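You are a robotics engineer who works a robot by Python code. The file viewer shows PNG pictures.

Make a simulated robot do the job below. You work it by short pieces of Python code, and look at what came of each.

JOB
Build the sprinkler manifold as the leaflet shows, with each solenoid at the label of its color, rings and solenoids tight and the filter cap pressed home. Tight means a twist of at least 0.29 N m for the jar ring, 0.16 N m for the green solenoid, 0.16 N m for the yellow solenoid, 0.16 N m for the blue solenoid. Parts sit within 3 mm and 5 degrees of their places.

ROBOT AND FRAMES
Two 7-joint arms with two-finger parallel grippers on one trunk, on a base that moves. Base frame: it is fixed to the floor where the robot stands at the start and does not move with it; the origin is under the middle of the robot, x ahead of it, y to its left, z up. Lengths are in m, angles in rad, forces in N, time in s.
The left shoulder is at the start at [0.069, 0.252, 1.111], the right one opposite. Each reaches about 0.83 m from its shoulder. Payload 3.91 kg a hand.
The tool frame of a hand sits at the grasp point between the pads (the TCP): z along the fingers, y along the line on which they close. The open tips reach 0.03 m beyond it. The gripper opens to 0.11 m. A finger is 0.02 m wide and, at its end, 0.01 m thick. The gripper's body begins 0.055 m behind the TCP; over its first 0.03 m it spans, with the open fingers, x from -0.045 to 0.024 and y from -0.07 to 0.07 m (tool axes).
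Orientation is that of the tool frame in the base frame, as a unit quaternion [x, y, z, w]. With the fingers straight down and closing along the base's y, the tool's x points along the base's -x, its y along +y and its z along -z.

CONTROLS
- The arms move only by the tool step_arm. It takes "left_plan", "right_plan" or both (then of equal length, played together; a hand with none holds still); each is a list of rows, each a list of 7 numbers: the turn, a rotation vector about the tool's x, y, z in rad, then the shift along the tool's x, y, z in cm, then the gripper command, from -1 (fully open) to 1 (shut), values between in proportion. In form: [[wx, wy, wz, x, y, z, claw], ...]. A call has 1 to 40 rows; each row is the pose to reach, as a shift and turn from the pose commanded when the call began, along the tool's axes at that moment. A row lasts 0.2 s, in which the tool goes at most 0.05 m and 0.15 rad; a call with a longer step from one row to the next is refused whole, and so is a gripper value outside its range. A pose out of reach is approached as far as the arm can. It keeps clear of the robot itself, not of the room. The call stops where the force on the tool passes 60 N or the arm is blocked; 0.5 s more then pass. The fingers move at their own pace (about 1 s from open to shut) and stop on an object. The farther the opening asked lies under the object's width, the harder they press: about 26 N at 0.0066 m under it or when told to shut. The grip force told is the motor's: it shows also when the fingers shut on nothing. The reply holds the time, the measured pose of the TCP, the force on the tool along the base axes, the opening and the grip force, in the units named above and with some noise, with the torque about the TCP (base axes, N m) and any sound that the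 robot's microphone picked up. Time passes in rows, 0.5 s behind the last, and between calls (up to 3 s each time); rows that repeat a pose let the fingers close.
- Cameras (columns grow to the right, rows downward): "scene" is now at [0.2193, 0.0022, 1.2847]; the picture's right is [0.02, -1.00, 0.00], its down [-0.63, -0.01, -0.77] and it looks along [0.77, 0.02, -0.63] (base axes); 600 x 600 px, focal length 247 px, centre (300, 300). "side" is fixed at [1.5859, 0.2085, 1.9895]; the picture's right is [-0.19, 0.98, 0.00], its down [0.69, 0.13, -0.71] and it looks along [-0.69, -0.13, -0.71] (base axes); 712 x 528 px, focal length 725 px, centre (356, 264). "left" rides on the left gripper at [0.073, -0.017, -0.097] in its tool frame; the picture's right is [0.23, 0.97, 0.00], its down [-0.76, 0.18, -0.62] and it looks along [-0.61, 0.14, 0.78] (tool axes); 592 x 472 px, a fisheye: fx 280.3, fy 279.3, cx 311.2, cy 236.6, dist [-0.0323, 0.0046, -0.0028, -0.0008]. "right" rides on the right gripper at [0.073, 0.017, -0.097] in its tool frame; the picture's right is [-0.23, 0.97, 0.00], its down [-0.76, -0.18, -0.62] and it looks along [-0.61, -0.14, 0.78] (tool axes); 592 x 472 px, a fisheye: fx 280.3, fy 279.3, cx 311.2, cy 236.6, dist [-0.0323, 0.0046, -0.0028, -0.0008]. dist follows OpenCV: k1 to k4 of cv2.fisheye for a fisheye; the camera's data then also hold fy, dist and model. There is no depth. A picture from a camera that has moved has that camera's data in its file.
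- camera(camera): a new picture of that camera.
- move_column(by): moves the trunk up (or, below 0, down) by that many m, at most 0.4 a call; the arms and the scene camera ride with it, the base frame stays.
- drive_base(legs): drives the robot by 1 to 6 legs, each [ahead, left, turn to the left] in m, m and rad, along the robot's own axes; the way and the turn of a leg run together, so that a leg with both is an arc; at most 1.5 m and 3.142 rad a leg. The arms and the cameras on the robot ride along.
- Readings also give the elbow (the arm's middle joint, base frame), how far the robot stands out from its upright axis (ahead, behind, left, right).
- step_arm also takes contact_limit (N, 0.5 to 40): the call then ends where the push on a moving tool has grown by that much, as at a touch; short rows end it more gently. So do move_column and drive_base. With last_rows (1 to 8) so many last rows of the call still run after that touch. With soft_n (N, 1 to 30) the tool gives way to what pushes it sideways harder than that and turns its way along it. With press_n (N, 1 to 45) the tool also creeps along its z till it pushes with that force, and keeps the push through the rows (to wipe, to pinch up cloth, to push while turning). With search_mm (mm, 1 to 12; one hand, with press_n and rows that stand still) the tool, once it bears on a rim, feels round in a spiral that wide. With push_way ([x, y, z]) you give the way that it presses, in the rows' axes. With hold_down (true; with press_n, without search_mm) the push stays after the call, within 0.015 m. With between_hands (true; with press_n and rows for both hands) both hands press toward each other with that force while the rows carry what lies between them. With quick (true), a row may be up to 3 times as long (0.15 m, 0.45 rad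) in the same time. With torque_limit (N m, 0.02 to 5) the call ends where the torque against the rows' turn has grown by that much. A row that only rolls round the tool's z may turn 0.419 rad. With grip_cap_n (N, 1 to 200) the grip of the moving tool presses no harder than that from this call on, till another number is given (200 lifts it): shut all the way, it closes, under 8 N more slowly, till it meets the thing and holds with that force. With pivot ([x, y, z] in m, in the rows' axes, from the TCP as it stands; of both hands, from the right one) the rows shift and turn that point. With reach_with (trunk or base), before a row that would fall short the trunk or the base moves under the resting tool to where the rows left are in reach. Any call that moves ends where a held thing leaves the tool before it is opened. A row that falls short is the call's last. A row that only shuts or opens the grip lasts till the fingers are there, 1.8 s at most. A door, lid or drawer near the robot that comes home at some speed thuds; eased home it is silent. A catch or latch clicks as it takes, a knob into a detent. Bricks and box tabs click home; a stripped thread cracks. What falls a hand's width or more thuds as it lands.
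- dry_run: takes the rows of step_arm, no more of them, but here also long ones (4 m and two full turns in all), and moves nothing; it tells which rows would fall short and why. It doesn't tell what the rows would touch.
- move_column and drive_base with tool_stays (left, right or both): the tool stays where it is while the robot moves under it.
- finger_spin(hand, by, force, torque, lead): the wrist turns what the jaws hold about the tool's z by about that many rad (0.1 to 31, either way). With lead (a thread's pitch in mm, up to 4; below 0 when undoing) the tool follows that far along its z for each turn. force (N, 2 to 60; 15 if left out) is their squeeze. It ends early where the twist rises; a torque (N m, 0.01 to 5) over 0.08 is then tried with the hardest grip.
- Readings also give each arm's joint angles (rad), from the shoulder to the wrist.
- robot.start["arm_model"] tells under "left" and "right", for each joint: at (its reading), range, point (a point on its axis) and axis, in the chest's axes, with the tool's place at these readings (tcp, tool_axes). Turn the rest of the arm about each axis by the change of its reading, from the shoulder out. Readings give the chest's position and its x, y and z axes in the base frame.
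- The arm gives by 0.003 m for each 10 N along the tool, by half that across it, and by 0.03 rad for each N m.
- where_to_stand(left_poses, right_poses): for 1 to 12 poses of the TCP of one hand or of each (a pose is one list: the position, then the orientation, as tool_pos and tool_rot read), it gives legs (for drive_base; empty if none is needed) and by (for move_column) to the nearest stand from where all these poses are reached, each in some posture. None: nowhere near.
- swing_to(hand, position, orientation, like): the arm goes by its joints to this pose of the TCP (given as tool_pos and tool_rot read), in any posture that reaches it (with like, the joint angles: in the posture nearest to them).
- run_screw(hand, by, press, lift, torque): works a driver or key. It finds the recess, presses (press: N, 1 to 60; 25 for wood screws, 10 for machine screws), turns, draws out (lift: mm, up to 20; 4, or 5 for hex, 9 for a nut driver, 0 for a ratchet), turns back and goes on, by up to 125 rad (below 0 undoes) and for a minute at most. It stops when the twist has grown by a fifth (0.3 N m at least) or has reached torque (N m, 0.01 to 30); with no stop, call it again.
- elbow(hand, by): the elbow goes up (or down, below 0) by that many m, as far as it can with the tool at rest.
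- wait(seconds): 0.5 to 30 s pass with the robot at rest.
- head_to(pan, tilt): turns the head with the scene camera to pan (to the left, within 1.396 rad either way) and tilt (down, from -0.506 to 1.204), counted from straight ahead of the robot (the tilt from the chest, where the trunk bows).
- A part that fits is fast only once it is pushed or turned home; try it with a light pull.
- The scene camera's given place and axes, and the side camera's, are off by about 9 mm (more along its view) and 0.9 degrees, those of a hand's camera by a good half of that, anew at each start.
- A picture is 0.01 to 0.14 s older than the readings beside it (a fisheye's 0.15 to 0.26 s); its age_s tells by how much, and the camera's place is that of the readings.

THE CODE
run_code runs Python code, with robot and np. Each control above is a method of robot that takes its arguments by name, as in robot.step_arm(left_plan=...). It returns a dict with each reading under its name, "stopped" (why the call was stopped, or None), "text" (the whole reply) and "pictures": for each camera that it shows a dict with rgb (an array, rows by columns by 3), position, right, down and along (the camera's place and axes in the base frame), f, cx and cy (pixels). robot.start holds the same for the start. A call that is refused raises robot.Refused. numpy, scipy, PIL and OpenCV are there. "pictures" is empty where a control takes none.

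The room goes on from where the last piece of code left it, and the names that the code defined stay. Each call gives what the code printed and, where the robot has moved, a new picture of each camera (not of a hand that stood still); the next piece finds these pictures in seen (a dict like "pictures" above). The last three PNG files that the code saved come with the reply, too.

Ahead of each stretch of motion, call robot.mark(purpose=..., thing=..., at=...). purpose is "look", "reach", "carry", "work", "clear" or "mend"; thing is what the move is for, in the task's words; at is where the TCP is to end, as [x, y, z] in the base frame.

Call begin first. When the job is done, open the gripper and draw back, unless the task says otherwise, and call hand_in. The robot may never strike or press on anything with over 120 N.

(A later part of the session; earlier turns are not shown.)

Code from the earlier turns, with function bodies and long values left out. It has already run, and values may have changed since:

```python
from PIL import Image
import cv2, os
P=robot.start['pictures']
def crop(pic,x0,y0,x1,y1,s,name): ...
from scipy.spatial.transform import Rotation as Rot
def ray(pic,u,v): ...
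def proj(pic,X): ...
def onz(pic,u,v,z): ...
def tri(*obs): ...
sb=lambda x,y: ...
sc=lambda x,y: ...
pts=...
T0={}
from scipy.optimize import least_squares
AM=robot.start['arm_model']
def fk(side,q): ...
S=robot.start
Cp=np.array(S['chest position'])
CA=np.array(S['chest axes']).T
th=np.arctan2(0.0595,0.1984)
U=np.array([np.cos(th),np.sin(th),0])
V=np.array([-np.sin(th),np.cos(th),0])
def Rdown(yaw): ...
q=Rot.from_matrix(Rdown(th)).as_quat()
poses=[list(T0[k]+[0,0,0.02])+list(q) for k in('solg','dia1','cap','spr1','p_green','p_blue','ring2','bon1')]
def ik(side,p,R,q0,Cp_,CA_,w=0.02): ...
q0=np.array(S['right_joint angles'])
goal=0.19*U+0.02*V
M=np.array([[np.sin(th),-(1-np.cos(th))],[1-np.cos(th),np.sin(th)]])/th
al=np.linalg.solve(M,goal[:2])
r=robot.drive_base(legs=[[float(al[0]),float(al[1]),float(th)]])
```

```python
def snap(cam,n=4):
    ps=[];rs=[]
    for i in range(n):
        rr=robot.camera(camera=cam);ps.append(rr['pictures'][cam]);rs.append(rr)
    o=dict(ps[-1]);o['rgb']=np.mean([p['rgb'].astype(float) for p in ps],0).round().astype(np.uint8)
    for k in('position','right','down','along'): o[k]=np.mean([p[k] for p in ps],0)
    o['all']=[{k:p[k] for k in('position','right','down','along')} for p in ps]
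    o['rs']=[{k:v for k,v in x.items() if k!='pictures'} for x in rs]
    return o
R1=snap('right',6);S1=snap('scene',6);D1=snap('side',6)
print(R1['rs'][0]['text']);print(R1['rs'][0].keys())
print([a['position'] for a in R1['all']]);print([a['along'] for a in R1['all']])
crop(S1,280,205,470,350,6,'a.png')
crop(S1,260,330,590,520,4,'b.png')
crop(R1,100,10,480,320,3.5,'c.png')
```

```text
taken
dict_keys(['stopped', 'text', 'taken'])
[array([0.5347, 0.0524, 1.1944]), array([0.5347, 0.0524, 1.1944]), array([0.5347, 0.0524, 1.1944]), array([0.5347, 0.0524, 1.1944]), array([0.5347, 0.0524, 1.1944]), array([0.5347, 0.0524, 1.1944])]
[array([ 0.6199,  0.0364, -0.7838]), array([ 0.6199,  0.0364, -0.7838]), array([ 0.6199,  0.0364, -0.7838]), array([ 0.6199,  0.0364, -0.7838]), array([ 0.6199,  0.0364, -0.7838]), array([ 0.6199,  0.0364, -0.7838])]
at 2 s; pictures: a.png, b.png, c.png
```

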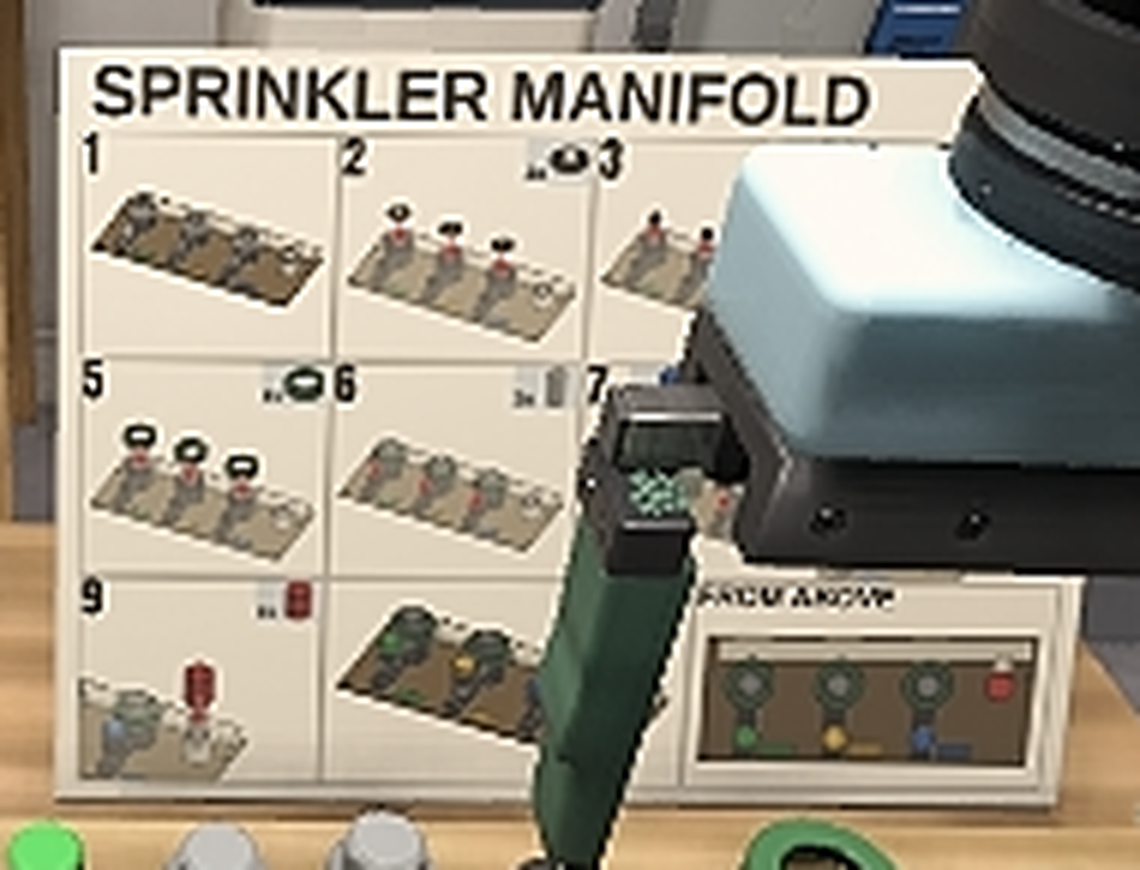

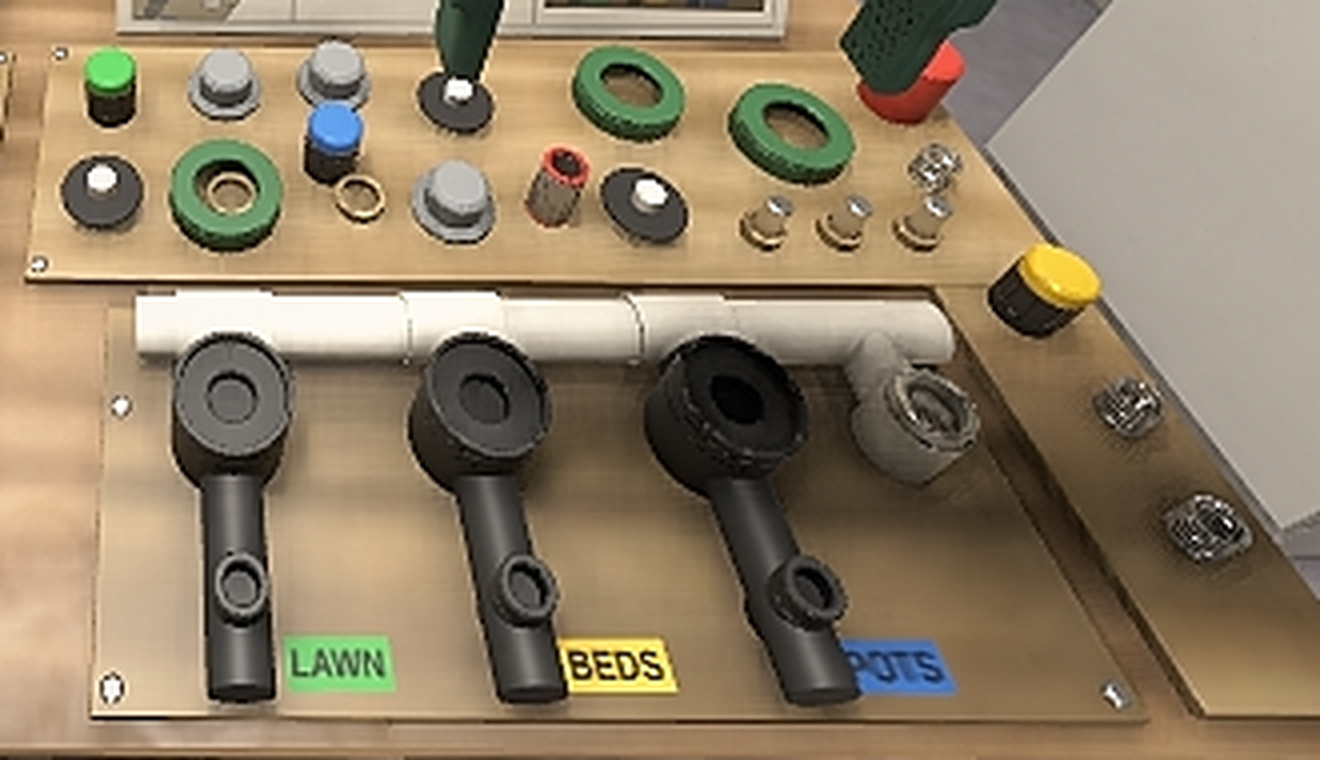

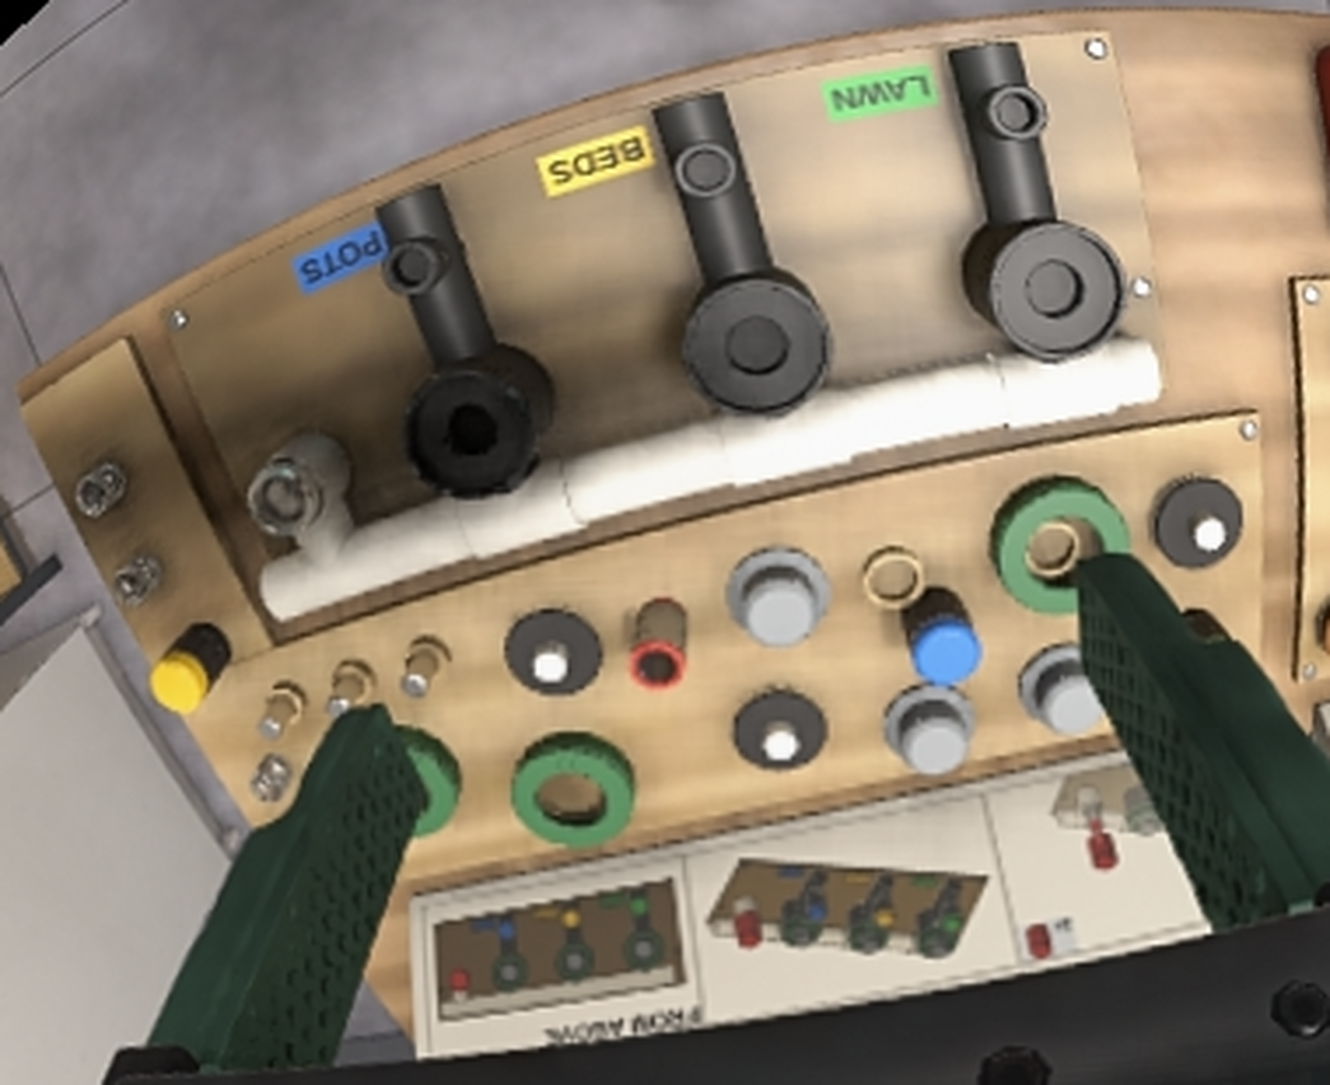

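```python
def camR(p): 
    M=np.stack([p['right'],p['down'],p['along']],1);u,s,vt=np.linalg.svd(M);return u@vt
for pic,rd in((P['right'],S),(R1,r)):
    Rt=Rot.from_quat(rd['right_tool_rot']).as_matrix()
    print(Rt.T@(pic['position']-np.array(rd['right_tool_pos'])),'\n',(Rt.T@camR(pic)).T)
print(repr(r['right_tool_pos']),repr(r['right_tool_rot']),repr(R1['position']),r['right_joint angles'])
print(open('now.json').read()[:1500])
Rt=Rot.from_quat(S['right_tool_rot']).as_matrix()
tp=np.array(S['right_tool_pos'])
tips=[[sx*0.01,sy*y,0.03] for sy in(-1,1) for y in(0.055,0.065) for sx in(-1,1)]
px=proj(P['right'],[tp+Rt@t for t in tips]);print(np.c_[tips,px])
def crop2(pic,x0,y0,x1,y1,s,marks=(),gam=1.0):
    a=pic['rgb'][y0:y1,x0:x1].astype(np.float32)/255
    a=(a**gam*255).astype(np.uint8)
    im=cv2.resize(a,None,fx=s,fy=s,interpolation=cv2.INTER_CUBIC)
    for m in marks:
        cv2.circle(im,(int(round((m[0]-x0+.5)*s)),int(round((m[1]-y0+.5)*s))),2,(255,0,0),-1)
    return im
a=crop2(P['right'],170,190,250,270,8,px,.6);b=crop2(P['right'],385,150,465,230,8,px,.6)
Image.fromarray(np.hstack([a,b])).save('a.png')
```

```text
[ 0.073   0.0179 -0.0967] 
 [[-0.2248  0.9744  0.0033]
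 [-0.761  -0.1734 -0.6252]
 [-0.6086 -0.143   0.7805]]
[ 0.0716  0.0181 -0.0977] 
 [[-0.2267  0.974   0.0015]
 [-0.7623 -0.1764 -0.6227]
 [-0.6062 -0.1423  0.7825]]
[0.6083, 0.0555, 1.0965] [-0.143, 0.99, 0.001, -0.001] array([0.5347, 0.0524, 1.1944]) [2.176, 0.586, -1.119, 1.991, -1.264, 1.99, -1.648]
{"scene": "pics/005_scene", "right": "pics/005_right", "left": "pics/005_left", "side": "pics/005_side"}
[[ -0.01    -0.055    0.03   223.3781 230.8254]
 [  0.01    -0.055    0.03   209.7757 203.216 ]
 [ -0.01    -0.065    0.03   209.1906 233.8094]
 [  0.01    -0.065    0.03   195.1592 207.0571]
 [ -0.01     0.055    0.03   412.5821 195.4284]
 [  0.01     0.055    0.03   411.1054 162.5691]
 [ -0.01     0.065    0.03   429.2763 192.699 ]
 [  0.01     0.065    0.03   428.9208 160.0581]]
at 2 s; pictures: a.png
```

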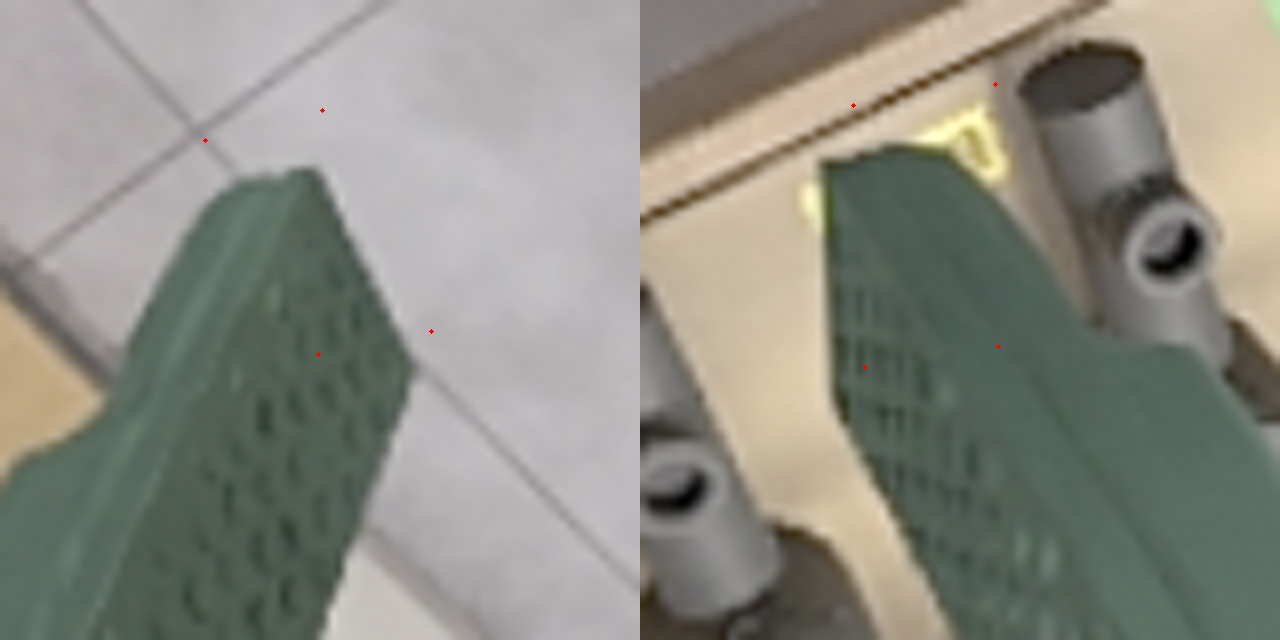

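```python
# nominal mount of right camera in tool frame
rN=np.array([-0.2287,0.9735,0]);aN=np.array([-0.6065,-0.1423,0.7823]);rN/=np.linalg.norm(rN);aN-=rN*(aN@rN);aN/=np.linalg.norm(aN)
MR=np.stack([rN,np.cross(aN,rN),aN],1);MP=np.array([0.0730,0.01715,-0.097])
def toolpose(pic):
    Rt=camR(pic)@MR.T;return np.array(pic['position'])-Rt@MP,Rt
for pic in(P['right'],R1):
    a,b=toolpose(pic);print(a,Rot.from_matrix(b).as_quat())
def corr(pic,x):
    # x: 3 shift (camera axes, m), 3 rotvec (camera axes)
    C=camR(pic);o=dict(pic);o['position']=np.array(pic['position'])+C@x[:3];C2=C@Rot.from_rotvec(x[3:6]).as_matrix()
    o['right'],o['down'],o['along']=C2[:,0],C2[:,1],C2[:,2];return o
s1=lambda x,y:(260+x/4-.5,330+y/4-.5)
r1=lambda x,y:(100+x/3.5-.5,10+y/3.5-.5)
oS1={'v_green':(233,394),'v_yel':(487,394),'v_blue':(741,397),'p_green':(241,588),'p_yel':(527,590),'p_blue':(813,592),'filt':(938,411),
'scr1':(121,405),'scr2':(1114,694),'scr3':(39,264),'scr4':(60,53),'scr5':(111,688),'solg':(110,68),'solb':(335,122),'soly':(1063,274),'screen':(565,166),
'ring1':(225,186),'ring2':(631,85),'ring3':(796,124),'dia1':(101,176),'dia3':(651,192),'pl1':(781,207),'pl2':(859,207),'pl3':(937,208),'wood':(359,197)}
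oR1={'v_green':(1056,290),'v_yel':(757,346),'v_blue':(470,433),'p_green':(1016,111),'p_yel':(705,170),'p_blue':(411,265),'filt':(282,497),
'scr1':(1141,287),'scr2':(178,319),'scr3':(1248,429),'scr5':(1096,48),'solb':(948,655),'soly':(179,688),'screen':(658,664),'ring2':(574,796),
'dia1':(1210,534),'dia2':(780,747),'dia3':(548,666),'pl1':(415,685),'pl3':(270,729),'wood':(893,578)}
oS0={k:v[0] for k,v in pts.items() if k in oS1 or k in oR1};oD={k:v[1] for k,v in pts.items() if k in oS1 or k in oR1}
oD['scr5']=oD.pop('scr1');oD['soly']=(125,303);oD['pl3']=(187,370)
obs=[('scene',P['scene'],k,sb(*v)) for k,v in oS0.items()]+[('side',P['side'],k,sc(*v)) for k,v in oD.items()]+[('scene',S1,k,s1(*v)) for k,v in oS1.items()]+[('right',R1,k,r1(*v)) for k,v in oR1.items()]
names=sorted({o[2] for o in obs})
X0=np.array([tri(*[(o[1],*o[3]) for o in obs if o[2]==k])[0] for k in names])
tipobs=[((1,-1),(209.0,210.6)),((-1,-1),(221.25,234.9)),((1,1),(407.25,169.6)),((-1,1),(408.75,199.5))]
def res(z):
    c={'scene':z[0:6],'side':z[6:12],'right':z[12:18]};hw=z[18];X=z[19:].reshape(-1,3);o=[]
    cache={}
    for cam,pic,k,uv in obs:
        if id(pic) not in cache: cache[id(pic)]=corr(pic,c[cam])
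        o+=list((proj(cache[id(pic)],X[names.index(k)])[0]-uv)/0.4)
    tp,Rt=toolpose(R1)
    for (sx,sy),uv in tipobs: o+=list((proj(cache[id(R1)],tp+Rt@[sx*hw,sy*0.055,0.03])[0]-uv)/0.7)
    o+=list(z[0:3]/.006)+list(z[3:6]/.01)+list(z[6:9]/.006)+list(z[9:12]/.01)+list(z[12:15]/.003)+list(z[15:18]/.005)
    return np.array(o)
sol=least_squares(res,np.r_[np.zeros(18),0.009,X0.ravel()],loss='soft_l1',x_scale=0.001)
z=sol.x;print(z[:18].reshape(3,6),z[18]);XB=dict(zip(names,z[19:].reshape(-1,3)))
print('rms',np.sqrt(np.mean(sol.fun**2)));print(sol.fun[2*len(obs):2*len(obs)+8])
for k,X in XB.items(): print(k,round(X@U,4),round(X@V,4),round(X[2],4))
CAL={'scene':z[0:6],'side':z[6:12],'right':z[12:18]}
```

```text
[ 0.4088 -0.1393  1.097 ] [-0.      1.      0.0001  0.    ]
[0.6093 0.0568 1.0972] [-0.144   0.9896  0.0003 -0.0012]
[[-0.0012  0.001  -0.0021  0.0037 -0.0034 -0.0171]
 [-0.0015  0.0023 -0.0012 -0.0002 -0.0114 -0.0054]
 [ 0.0005 -0.0028 -0.0019 -0.0005  0.0102  0.0015]] 0.00915562254619702
rms 0.5636336789631404
[-0.1518 -0.1567  0.1868  0.4291  0.0776  0.1667 -0.0697 -0.4828]
dia1 0.7042 0.059 0.8467
dia2 0.7716 -0.1381 0.8457
dia3 0.7089 -0.2241 0.8444
filt 0.5985 -0.2978 0.8603
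p_blue 0.532 -0.2165 0.8593
p_green 0.5252 -0.0074 0.8605
p_yel 0.5288 -0.1119 0.86
pl1 0.6982 -0.2816 0.8523
pl2 0.6996 -0.3211 0.8514
pl3 0.7013 -0.361 0.8516
ring1 0.7041 -0.0056 0.842
ring2 0.7808 -0.2382 0.8406
ring3 0.7575 -0.3204 0.8411
scr1 0.6012 0.0425 0.8239
scr2 0.5139 -0.3334 0.8232
scr3 0.6671 0.0881 0.8247
scr4 0.8034 0.0927 0.826
scr5 0.5016 0.0395 0.8234
screen 0.7084 -0.1748 0.8643
solb 0.7321 -0.0624 0.8608
solg 0.7637 0.0583 0.861
soly 0.6632 -0.3913 0.86
v_blue 0.5975 -0.2139 0.8664
v_green 0.5907 -0.0053 0.8654
v_yel 0.5937 -0.1097 0.8671
wood 0.711 -0.0769 0.8265
at 2 s; pictures: none, as the robot has not moved
```

```python
from scipy.spatial.transform import Slerp
LOG=[]
def uvz(u,v,z): return u*U+v*V+np.array([0,0,z])
def touv(X): return np.array([X@U,X@V,X[2]])
def claw(w): return float(np.clip(1-w/0.055,-1,1))
def shot(tag=''):
    p=robot.camera(camera='right')['pictures']['right'];p['tag']=tag;LOG.append(p);return p
def now():
    return toolpose(robot.camera(camera='right')['pictures']['right'])
def yawof(R): return np.arctan2(-R[0,1],R[1,1])
def path(p0,wps,rad=0.03):
    # polyline with rounded corners -> dense points
    Q=[np.array(p0,float)]+[np.array(w,float) for w in wps];out=[Q[0]]
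    for i in range(1,len(Q)-1):
        a,b,c=Q[i-1],Q[i],Q[i+1];la,lc=np.linalg.norm(b-a),np.linalg.norm(c-b)
        if la<1e-6 or lc<1e-6: continue
        ra=min(rad,la*(.5 if i>1 else .6));rc=min(rad,lc*(.5 if i<len(Q)-2 else .6))
        s=b+(a-b)*ra/la;e=b+(c-b)*rc/lc
        for t in np.linspace(0,1,12): out.append((1-t)**2*s+2*t*(1-t)*b+t*t*e)
    out.append(Q[-1]);out=np.array(out);s=np.r_[0,np.cumsum(np.linalg.norm(np.diff(out,axis=0),axis=1))]
    return out,s
def mkrows(p0,R0,wps,R1_,w0,w1=None,vmax=0.04,wmax=0.13,rad=0.03,nmin=2,hold=0,rotspan=(0,1),gspan=(0,1)):
    out,s=path(p0,wps,rad);L=s[-1];rv=Rot.from_matrix(R0.T@R1_).as_rotvec();ang=np.linalg.norm(rv)
    if w1 is None: w1=w0
    n=max(nmin,int(np.ceil(L/vmax)))
    while True:
        t=np.arange(1,n+1)/n;f=0.35*t+0.65*(3*t*t-2*t**3)
        fr=np.clip((f-rotspan[0])/(rotspan[1]-rotspan[0]),0,1)
        if np.diff(np.r_[0,f]).max()*L<=vmax and np.diff(np.r_[0,fr]).max()*ang<=wmax: break
        n+=1
    fg=np.clip((f-gspan[0])/(gspan[1]-gspan[0]),0,1);rows=[]
    for a,b,g in zip(f,fr,fg):
        p=np.array([np.interp(a*L,s,out[:,i]) for i in range(3)])
        rows.append([*map(float,rv*b),*map(float,R0.T@(p-p0)*100),claw(w0+(w1-w0)*g)])
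    return rows+[rows[-1]]*hold
def brief(r):
    print('t',r['t'],'stop',r['stopped'],'uvz',touv(np.array(r['right_tool_pos'])),'F',r['right_ft_force'],'T',r['right_torque'],'w',r['right_grip_width'],'gf',r['right_gripper_force'],'q',r['right_joint angles'])
    ex=[l for l in r['text'].split('\n') if not l.startswith(('t:','left_','right_','trunk travel','robot x','stands out','chest','head pan'))]
    if ex: print('   ',ex)
RD=Rdown(th)
p0,R0=now()
tgt=XB['dia3']+[0,0,0.085]
rows=mkrows(p0,R0,[tgt],RD,0.11,0.028)
n=len(rows);t=np.arange(1,n+1)/n;f=0.35*t+0.65*(3*t*t-2*t**3)
lrows=[[0,0,0,0,float(11*a),0,-1] for a in f]
print(n,robot.dry_run(right_plan=rows,left_plan=lrows)['text'])
robot.mark(purpose="reach",thing="diaphragm",at=list(map(float,tgt)))
r=robot.step_arm(right_plan=rows,left_plan=lrows);brief(r);print(r['text'])
A=shot('hover dia3');print(touv(toolpose(A)[0]),touv(tgt),Rot.from_matrix(RD.T@toolpose(A)[1]).as_rotvec())
```

```text
8 every row is in reach
t 2.9 stop None uvz [ 0.6184 -0.1406  1.0648] F [0.3, -0.4, -0.3] T [-0.03, -0.06, -0.05] w 0.094 gf 0.1 q [2.218, 0.681, -1.293, 1.991, -1.306, 1.855, -1.773]
    ["left hand out of reach, approached as far as the arm can: row 2 (row 2: the arm would meet the robot's body; short by 0.01 m and 0.0 rad)", "left joints allow a turn about the tool's z of: [0.698, -0.698]", "right joints allow a turn about the tool's z of: [5.061, -1.222]", 'the left wrist leant on something, up to 5 N']
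t: 2.9
left_tool_pos: [0.4015, 0.2788, 1.134]
left_tool_rot: [-0.145, 0.989, -0.001, 0.0]
left_ft_force: [-0.2, 0.4, -0.1]
left_torque: [0.03, -0.03, 0.03]
left_grip_width: 0.1099
left_gripper_force: 0.0
left_joint angles: [2.361, 0.574, -1.026, 2.3, -0.894, 1.883, -1.234]
left_elbow: [0.3889, 0.565, 1.2117]
left hand out of reach, approached as far as the arm can: row 2 (row 2: the arm would meet the robot's body; short by 0.01 m and 0.0 rad)
right_tool_pos: [0.6327, 0.043, 1.0648]
right_tool_rot: [-0.143, 0.99, 0.001, -0.001]
right_ft_force: [0.3, -0.4, -0.3]
right_torque: [-0.03, -0.06, -0.05]
right_grip_width: 0.094
right_gripper_force: 0.1
right_joint angles: [2.218, 0.681, -1.293, 1.991, -1.306, 1.855, -1.773]
right_elbow: [0.6301, -0.2487, 1.1612]
left joints allow a turn about the tool's z of: [0.698, -0.698]
right joints allow a turn about the tool's z of: [5.061, -1.222]
the left wrist leant on something, up to 5 N
trunk travel left (down, up): [-0.375, 0.139]
robot x, y, heading: [0.177, 0.0753, 0.29]
stands out: [0.475, 0.299, 0.486, 0.509]
chest position: [0.2276, 0.0866, 1.1218]
chest axes: [[0.8395, 0.251, -0.4819], [-0.2865, 0.9581, -0.0001], [0.4617, 0.1382, 0.8762]]
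head pan, tilt: [0.023, 0.688]
[ 0.6201 -0.1386  1.0657] [ 0.7089 -0.2241  0.9294] [-0.0002  0.0001  0.001 ]
at 3 s; pictures: scene, right, left, side
```

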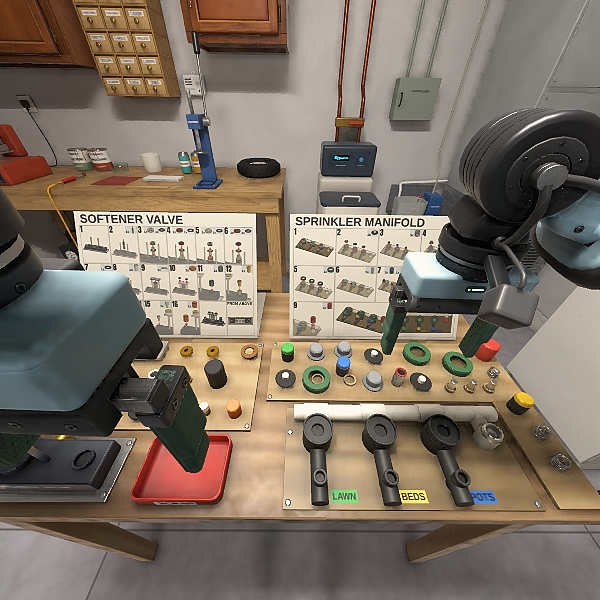

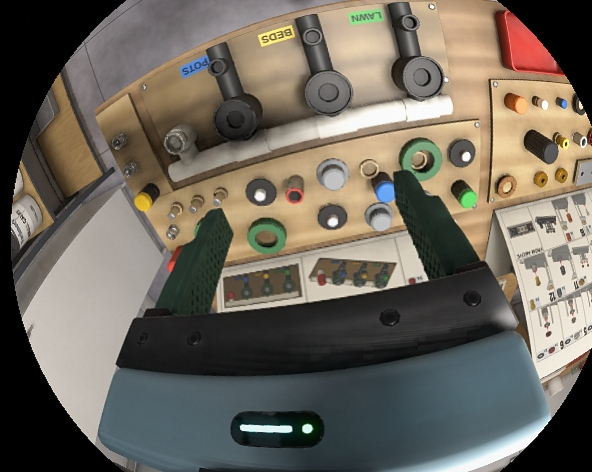

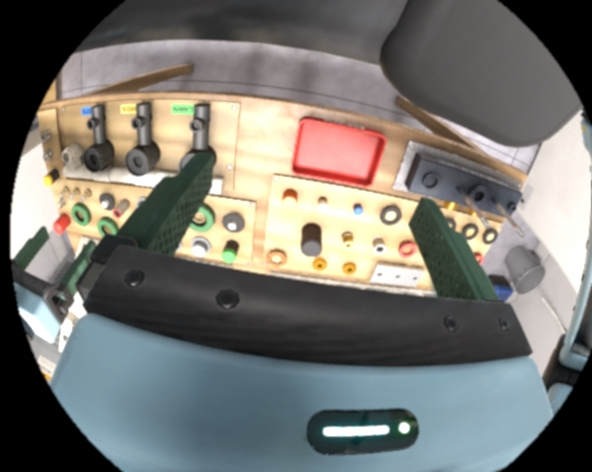

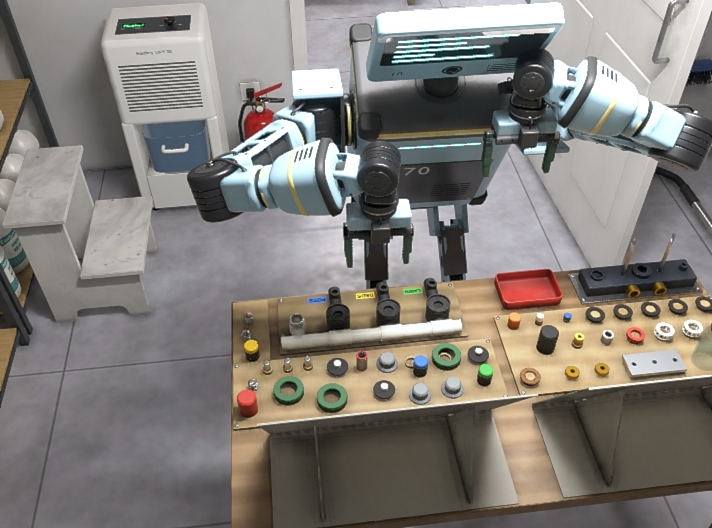

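```python
p0,R0=now()
rows=mkrows(p0,R0,[tgt],RD,0.094,0.028,vmax=0.035)
n=len(rows);t=np.arange(1,n+1)/n;f=0.35*t+0.65*(3*t*t-2*t**3)
lrows=[[0,0,0,float(-10*(1-(1-a)**2)),float(12*a*a),0,-1] for a in f]
print(n,robot.dry_run(right_plan=rows,left_plan=lrows)['text'])
robot.mark(purpose="reach",thing="diaphragm",at=list(map(float,tgt)))
r=robot.step_arm(right_plan=rows,left_plan=lrows);brief(r);print(r['left_tool_pos'],r['left_ft_force'])
A=shot('hover dia3');print(touv(toolpose(A)[0]),touv(tgt),Rot.from_matrix(RD.T@toolpose(A)[1]).as_rotvec())
```

```text
7 every row is in reach
t 4.8 stop None uvz [ 0.7084 -0.2264  0.9256] F [0.2, 0.0, 0.2] T [0.0, 0.03, 0.01] w 0.0281 gf 0.0 q [2.035, 0.826, -1.501, 1.775, -1.583, 1.616, -2.192]
    ["left joints allow a turn about the tool's z of: [1.047, -5.061]", "right joints allow a turn about the tool's z of: [5.061, -0.698]"]
[0.4615, 0.4192, 1.1318] [-0.2, -0.2, -0.5]
[ 0.7084 -0.2255  0.9265] [ 0.7089 -0.2241  0.9294] [-0.0031  0.0064  0.0019]
at 5 s; pictures: scene, right, left, side
```

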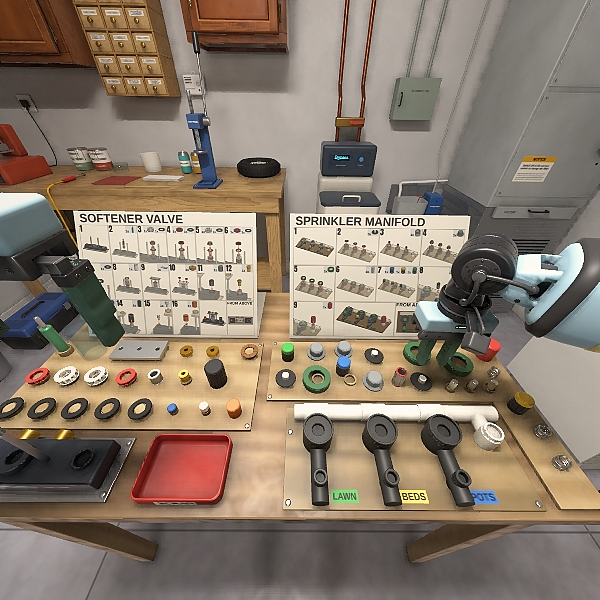

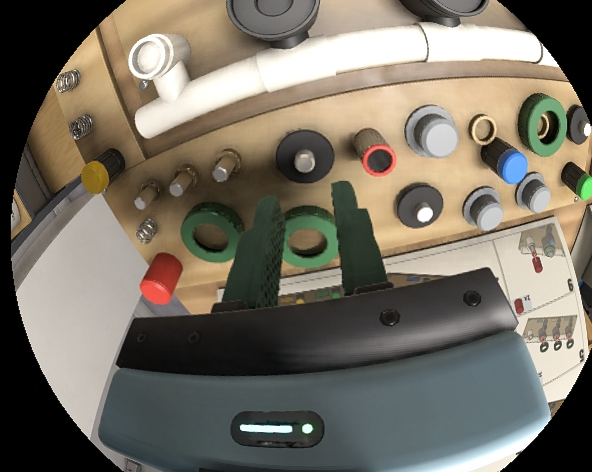

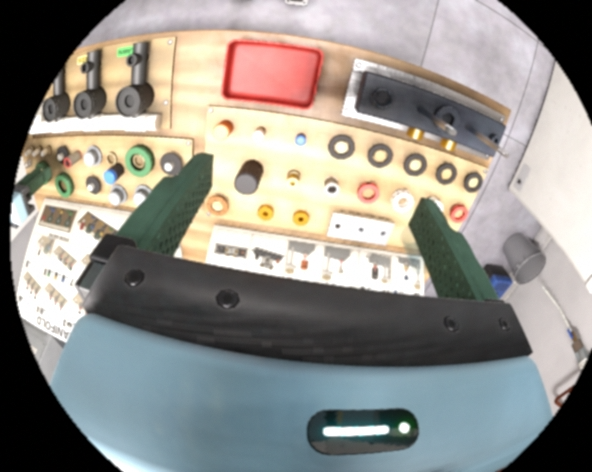

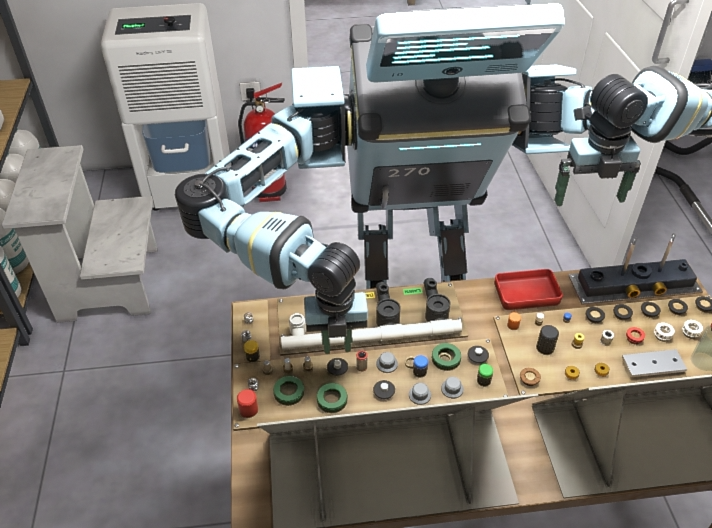

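```python
A2=shot('hover dia3 b');print(touv(toolpose(A2)[0]),Rot.from_matrix(RD.T@toolpose(A2)[1]).as_rotvec(),np.abs(A2['rgb'].astype(int)-A['rgb']).mean())
print(touv(toolpose(seen['right'])[0]),np.abs(seen['right']['rgb'].astype(int)-A['rgb']).mean(),np.abs(seen['right']['rgb'].astype(int)-A2['rgb']).mean())
crop(seen['scene'],280,205,480,345,6,'a.png')
crop(A2,40,10,340,310,4,'b.png')
crop(A2,260,60,592,290,4,'c.png')
```

```text
[ 0.7084 -0.2255  0.9265] [-0.0031  0.0064  0.0019] 4.410075727210261
[ 0.7084 -0.2255  0.9265] 1.72414920216827 2.836483862040006
at 5 s; pictures: a.png, b.png, c.png
```

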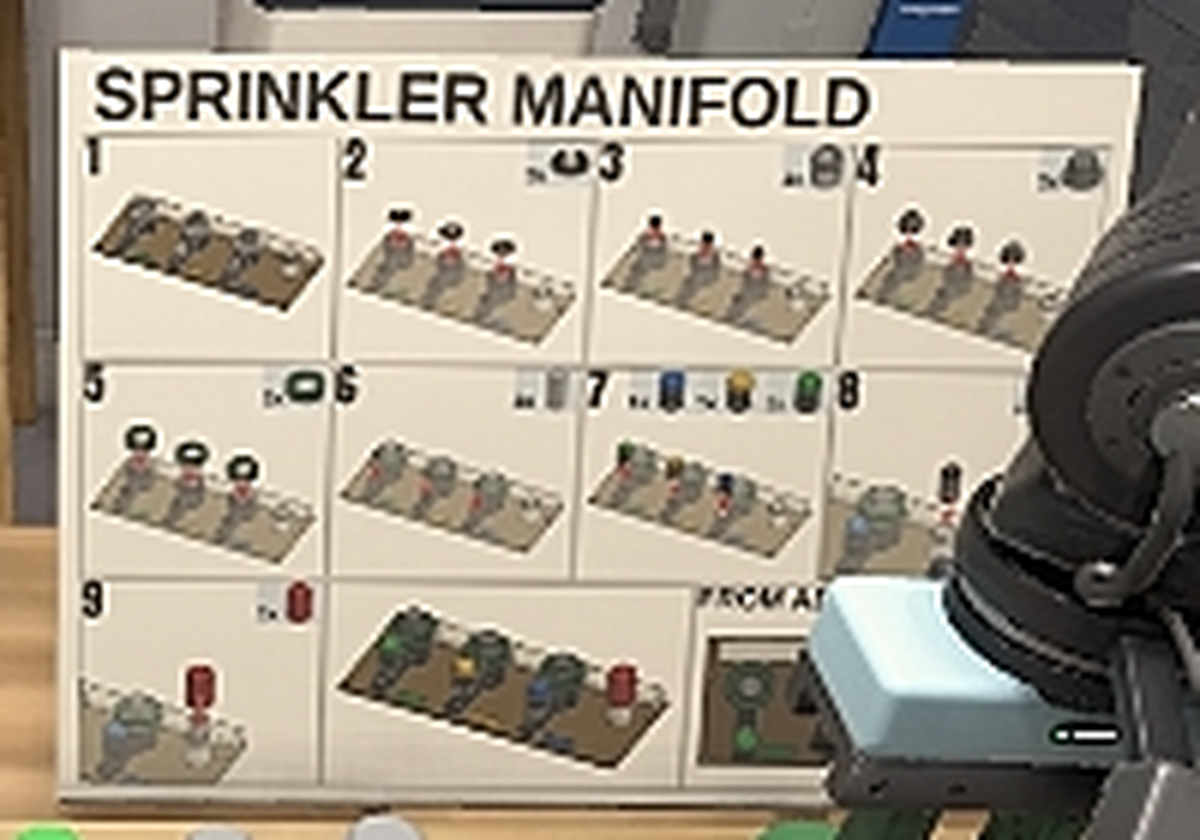

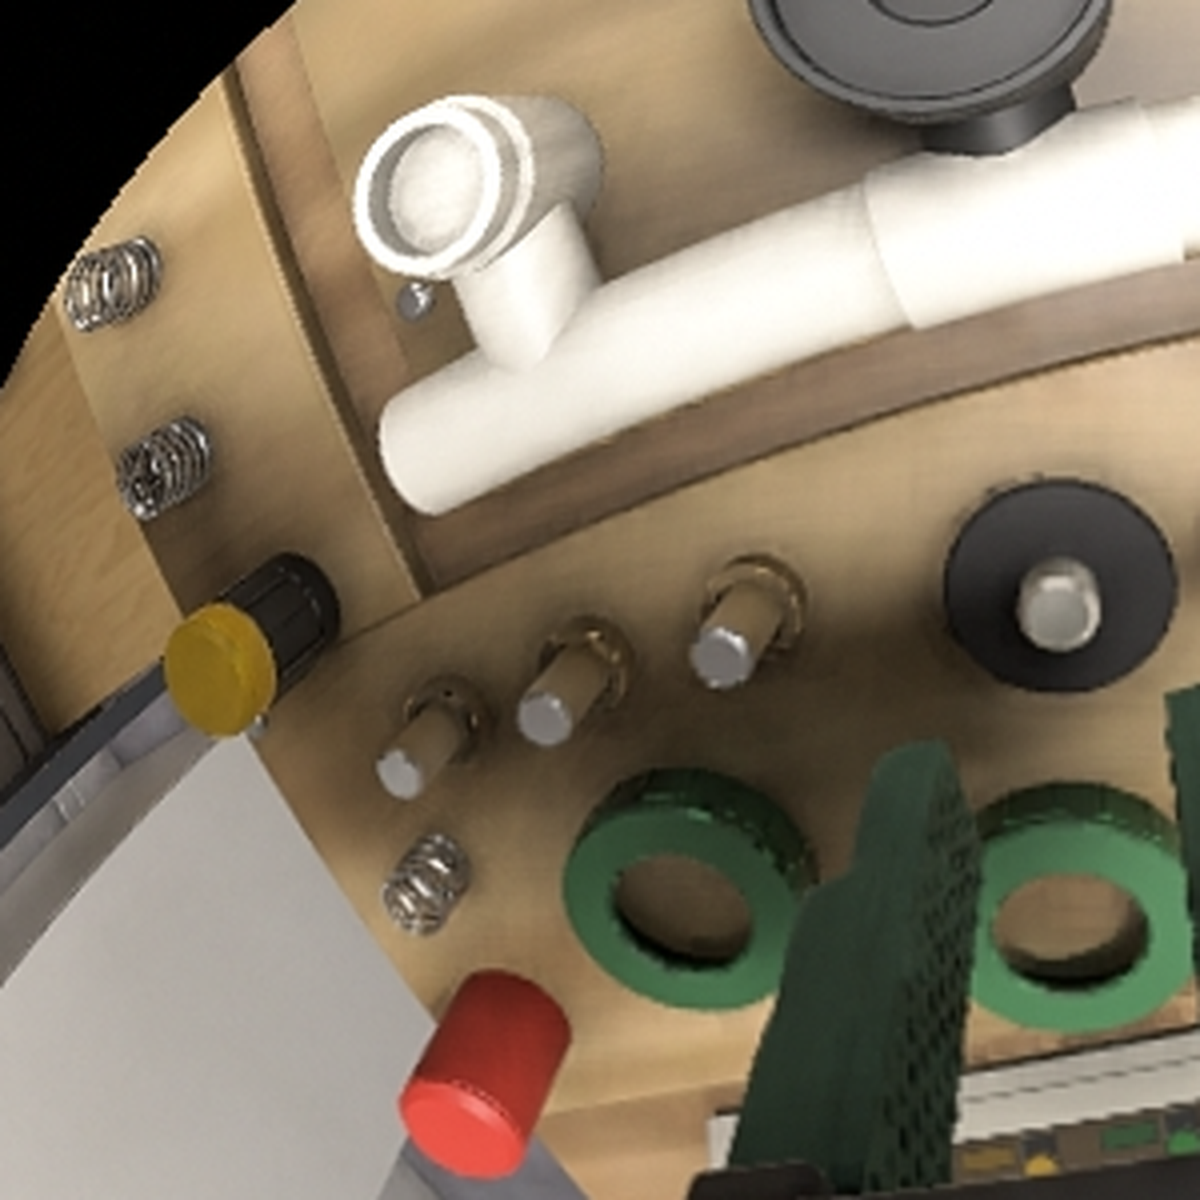

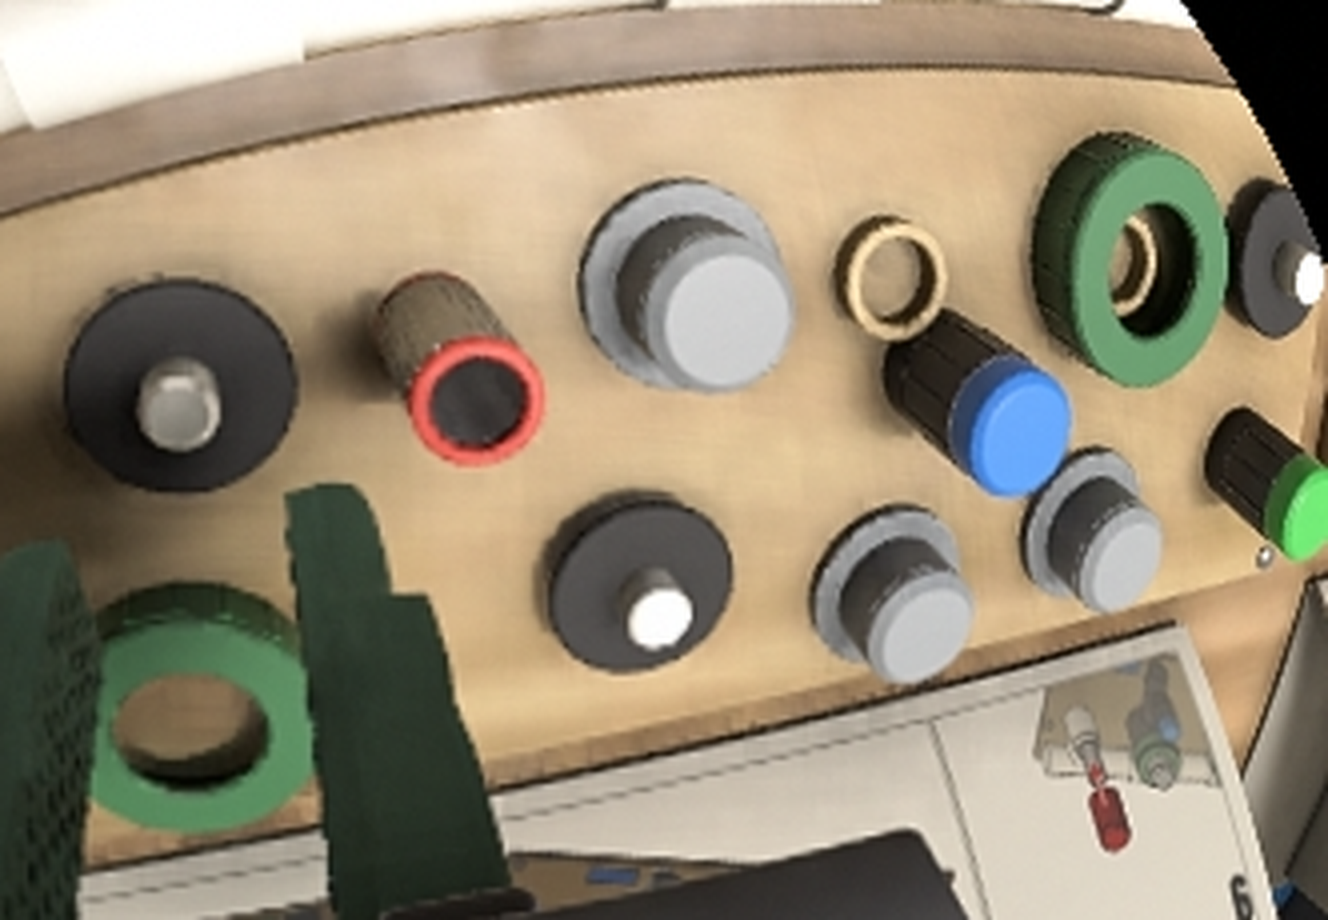

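```python
from scipy.ndimage import map_coordinates, gaussian_filter
def cal(pic,cam='right'): return corr(pic,CAL[cam])
def ortho(pic,uc,vc,z,hu=0.03,hv=0.03,res=0.0002,gam=1.0):
    us=uc+np.arange(hu,-hu,-res)-res/2;vs=vc+np.arange(hv,-hv,-res)-res/2
    UU,VV=np.meshgrid(us,vs,indexing='ij');X=UU[...,None]*U+VV[...,None]*V+np.array([0,0,z])
    px=proj(pic,X.reshape(-1,3)).reshape(*UU.shape,2).astype(np.float32)
    im=cv2.remap(pic['rgb'],px[...,0],px[...,1],cv2.INTER_CUBIC)
    return ((im/255.)**gam*255).astype(np.uint8)
g=lambda p:cv2.cvtColor(p['rgb'],cv2.COLOR_RGB2GRAY).astype(np.float32)[20:180,100:500]
print(cv2.phaseCorrelate(g(A),g(A2)))
ims=[ortho(cal(p),0.66,-0.165,0.8245,0.17,0.27,0.0005) for p in(R1,A2)]
Image.fromarray(np.vstack(ims)).save('a.png')
```

```text
((-0.004504475558178456, -0.0008527665760169612), 0.9935483870059252)
at 5 s; pictures: a.png
```

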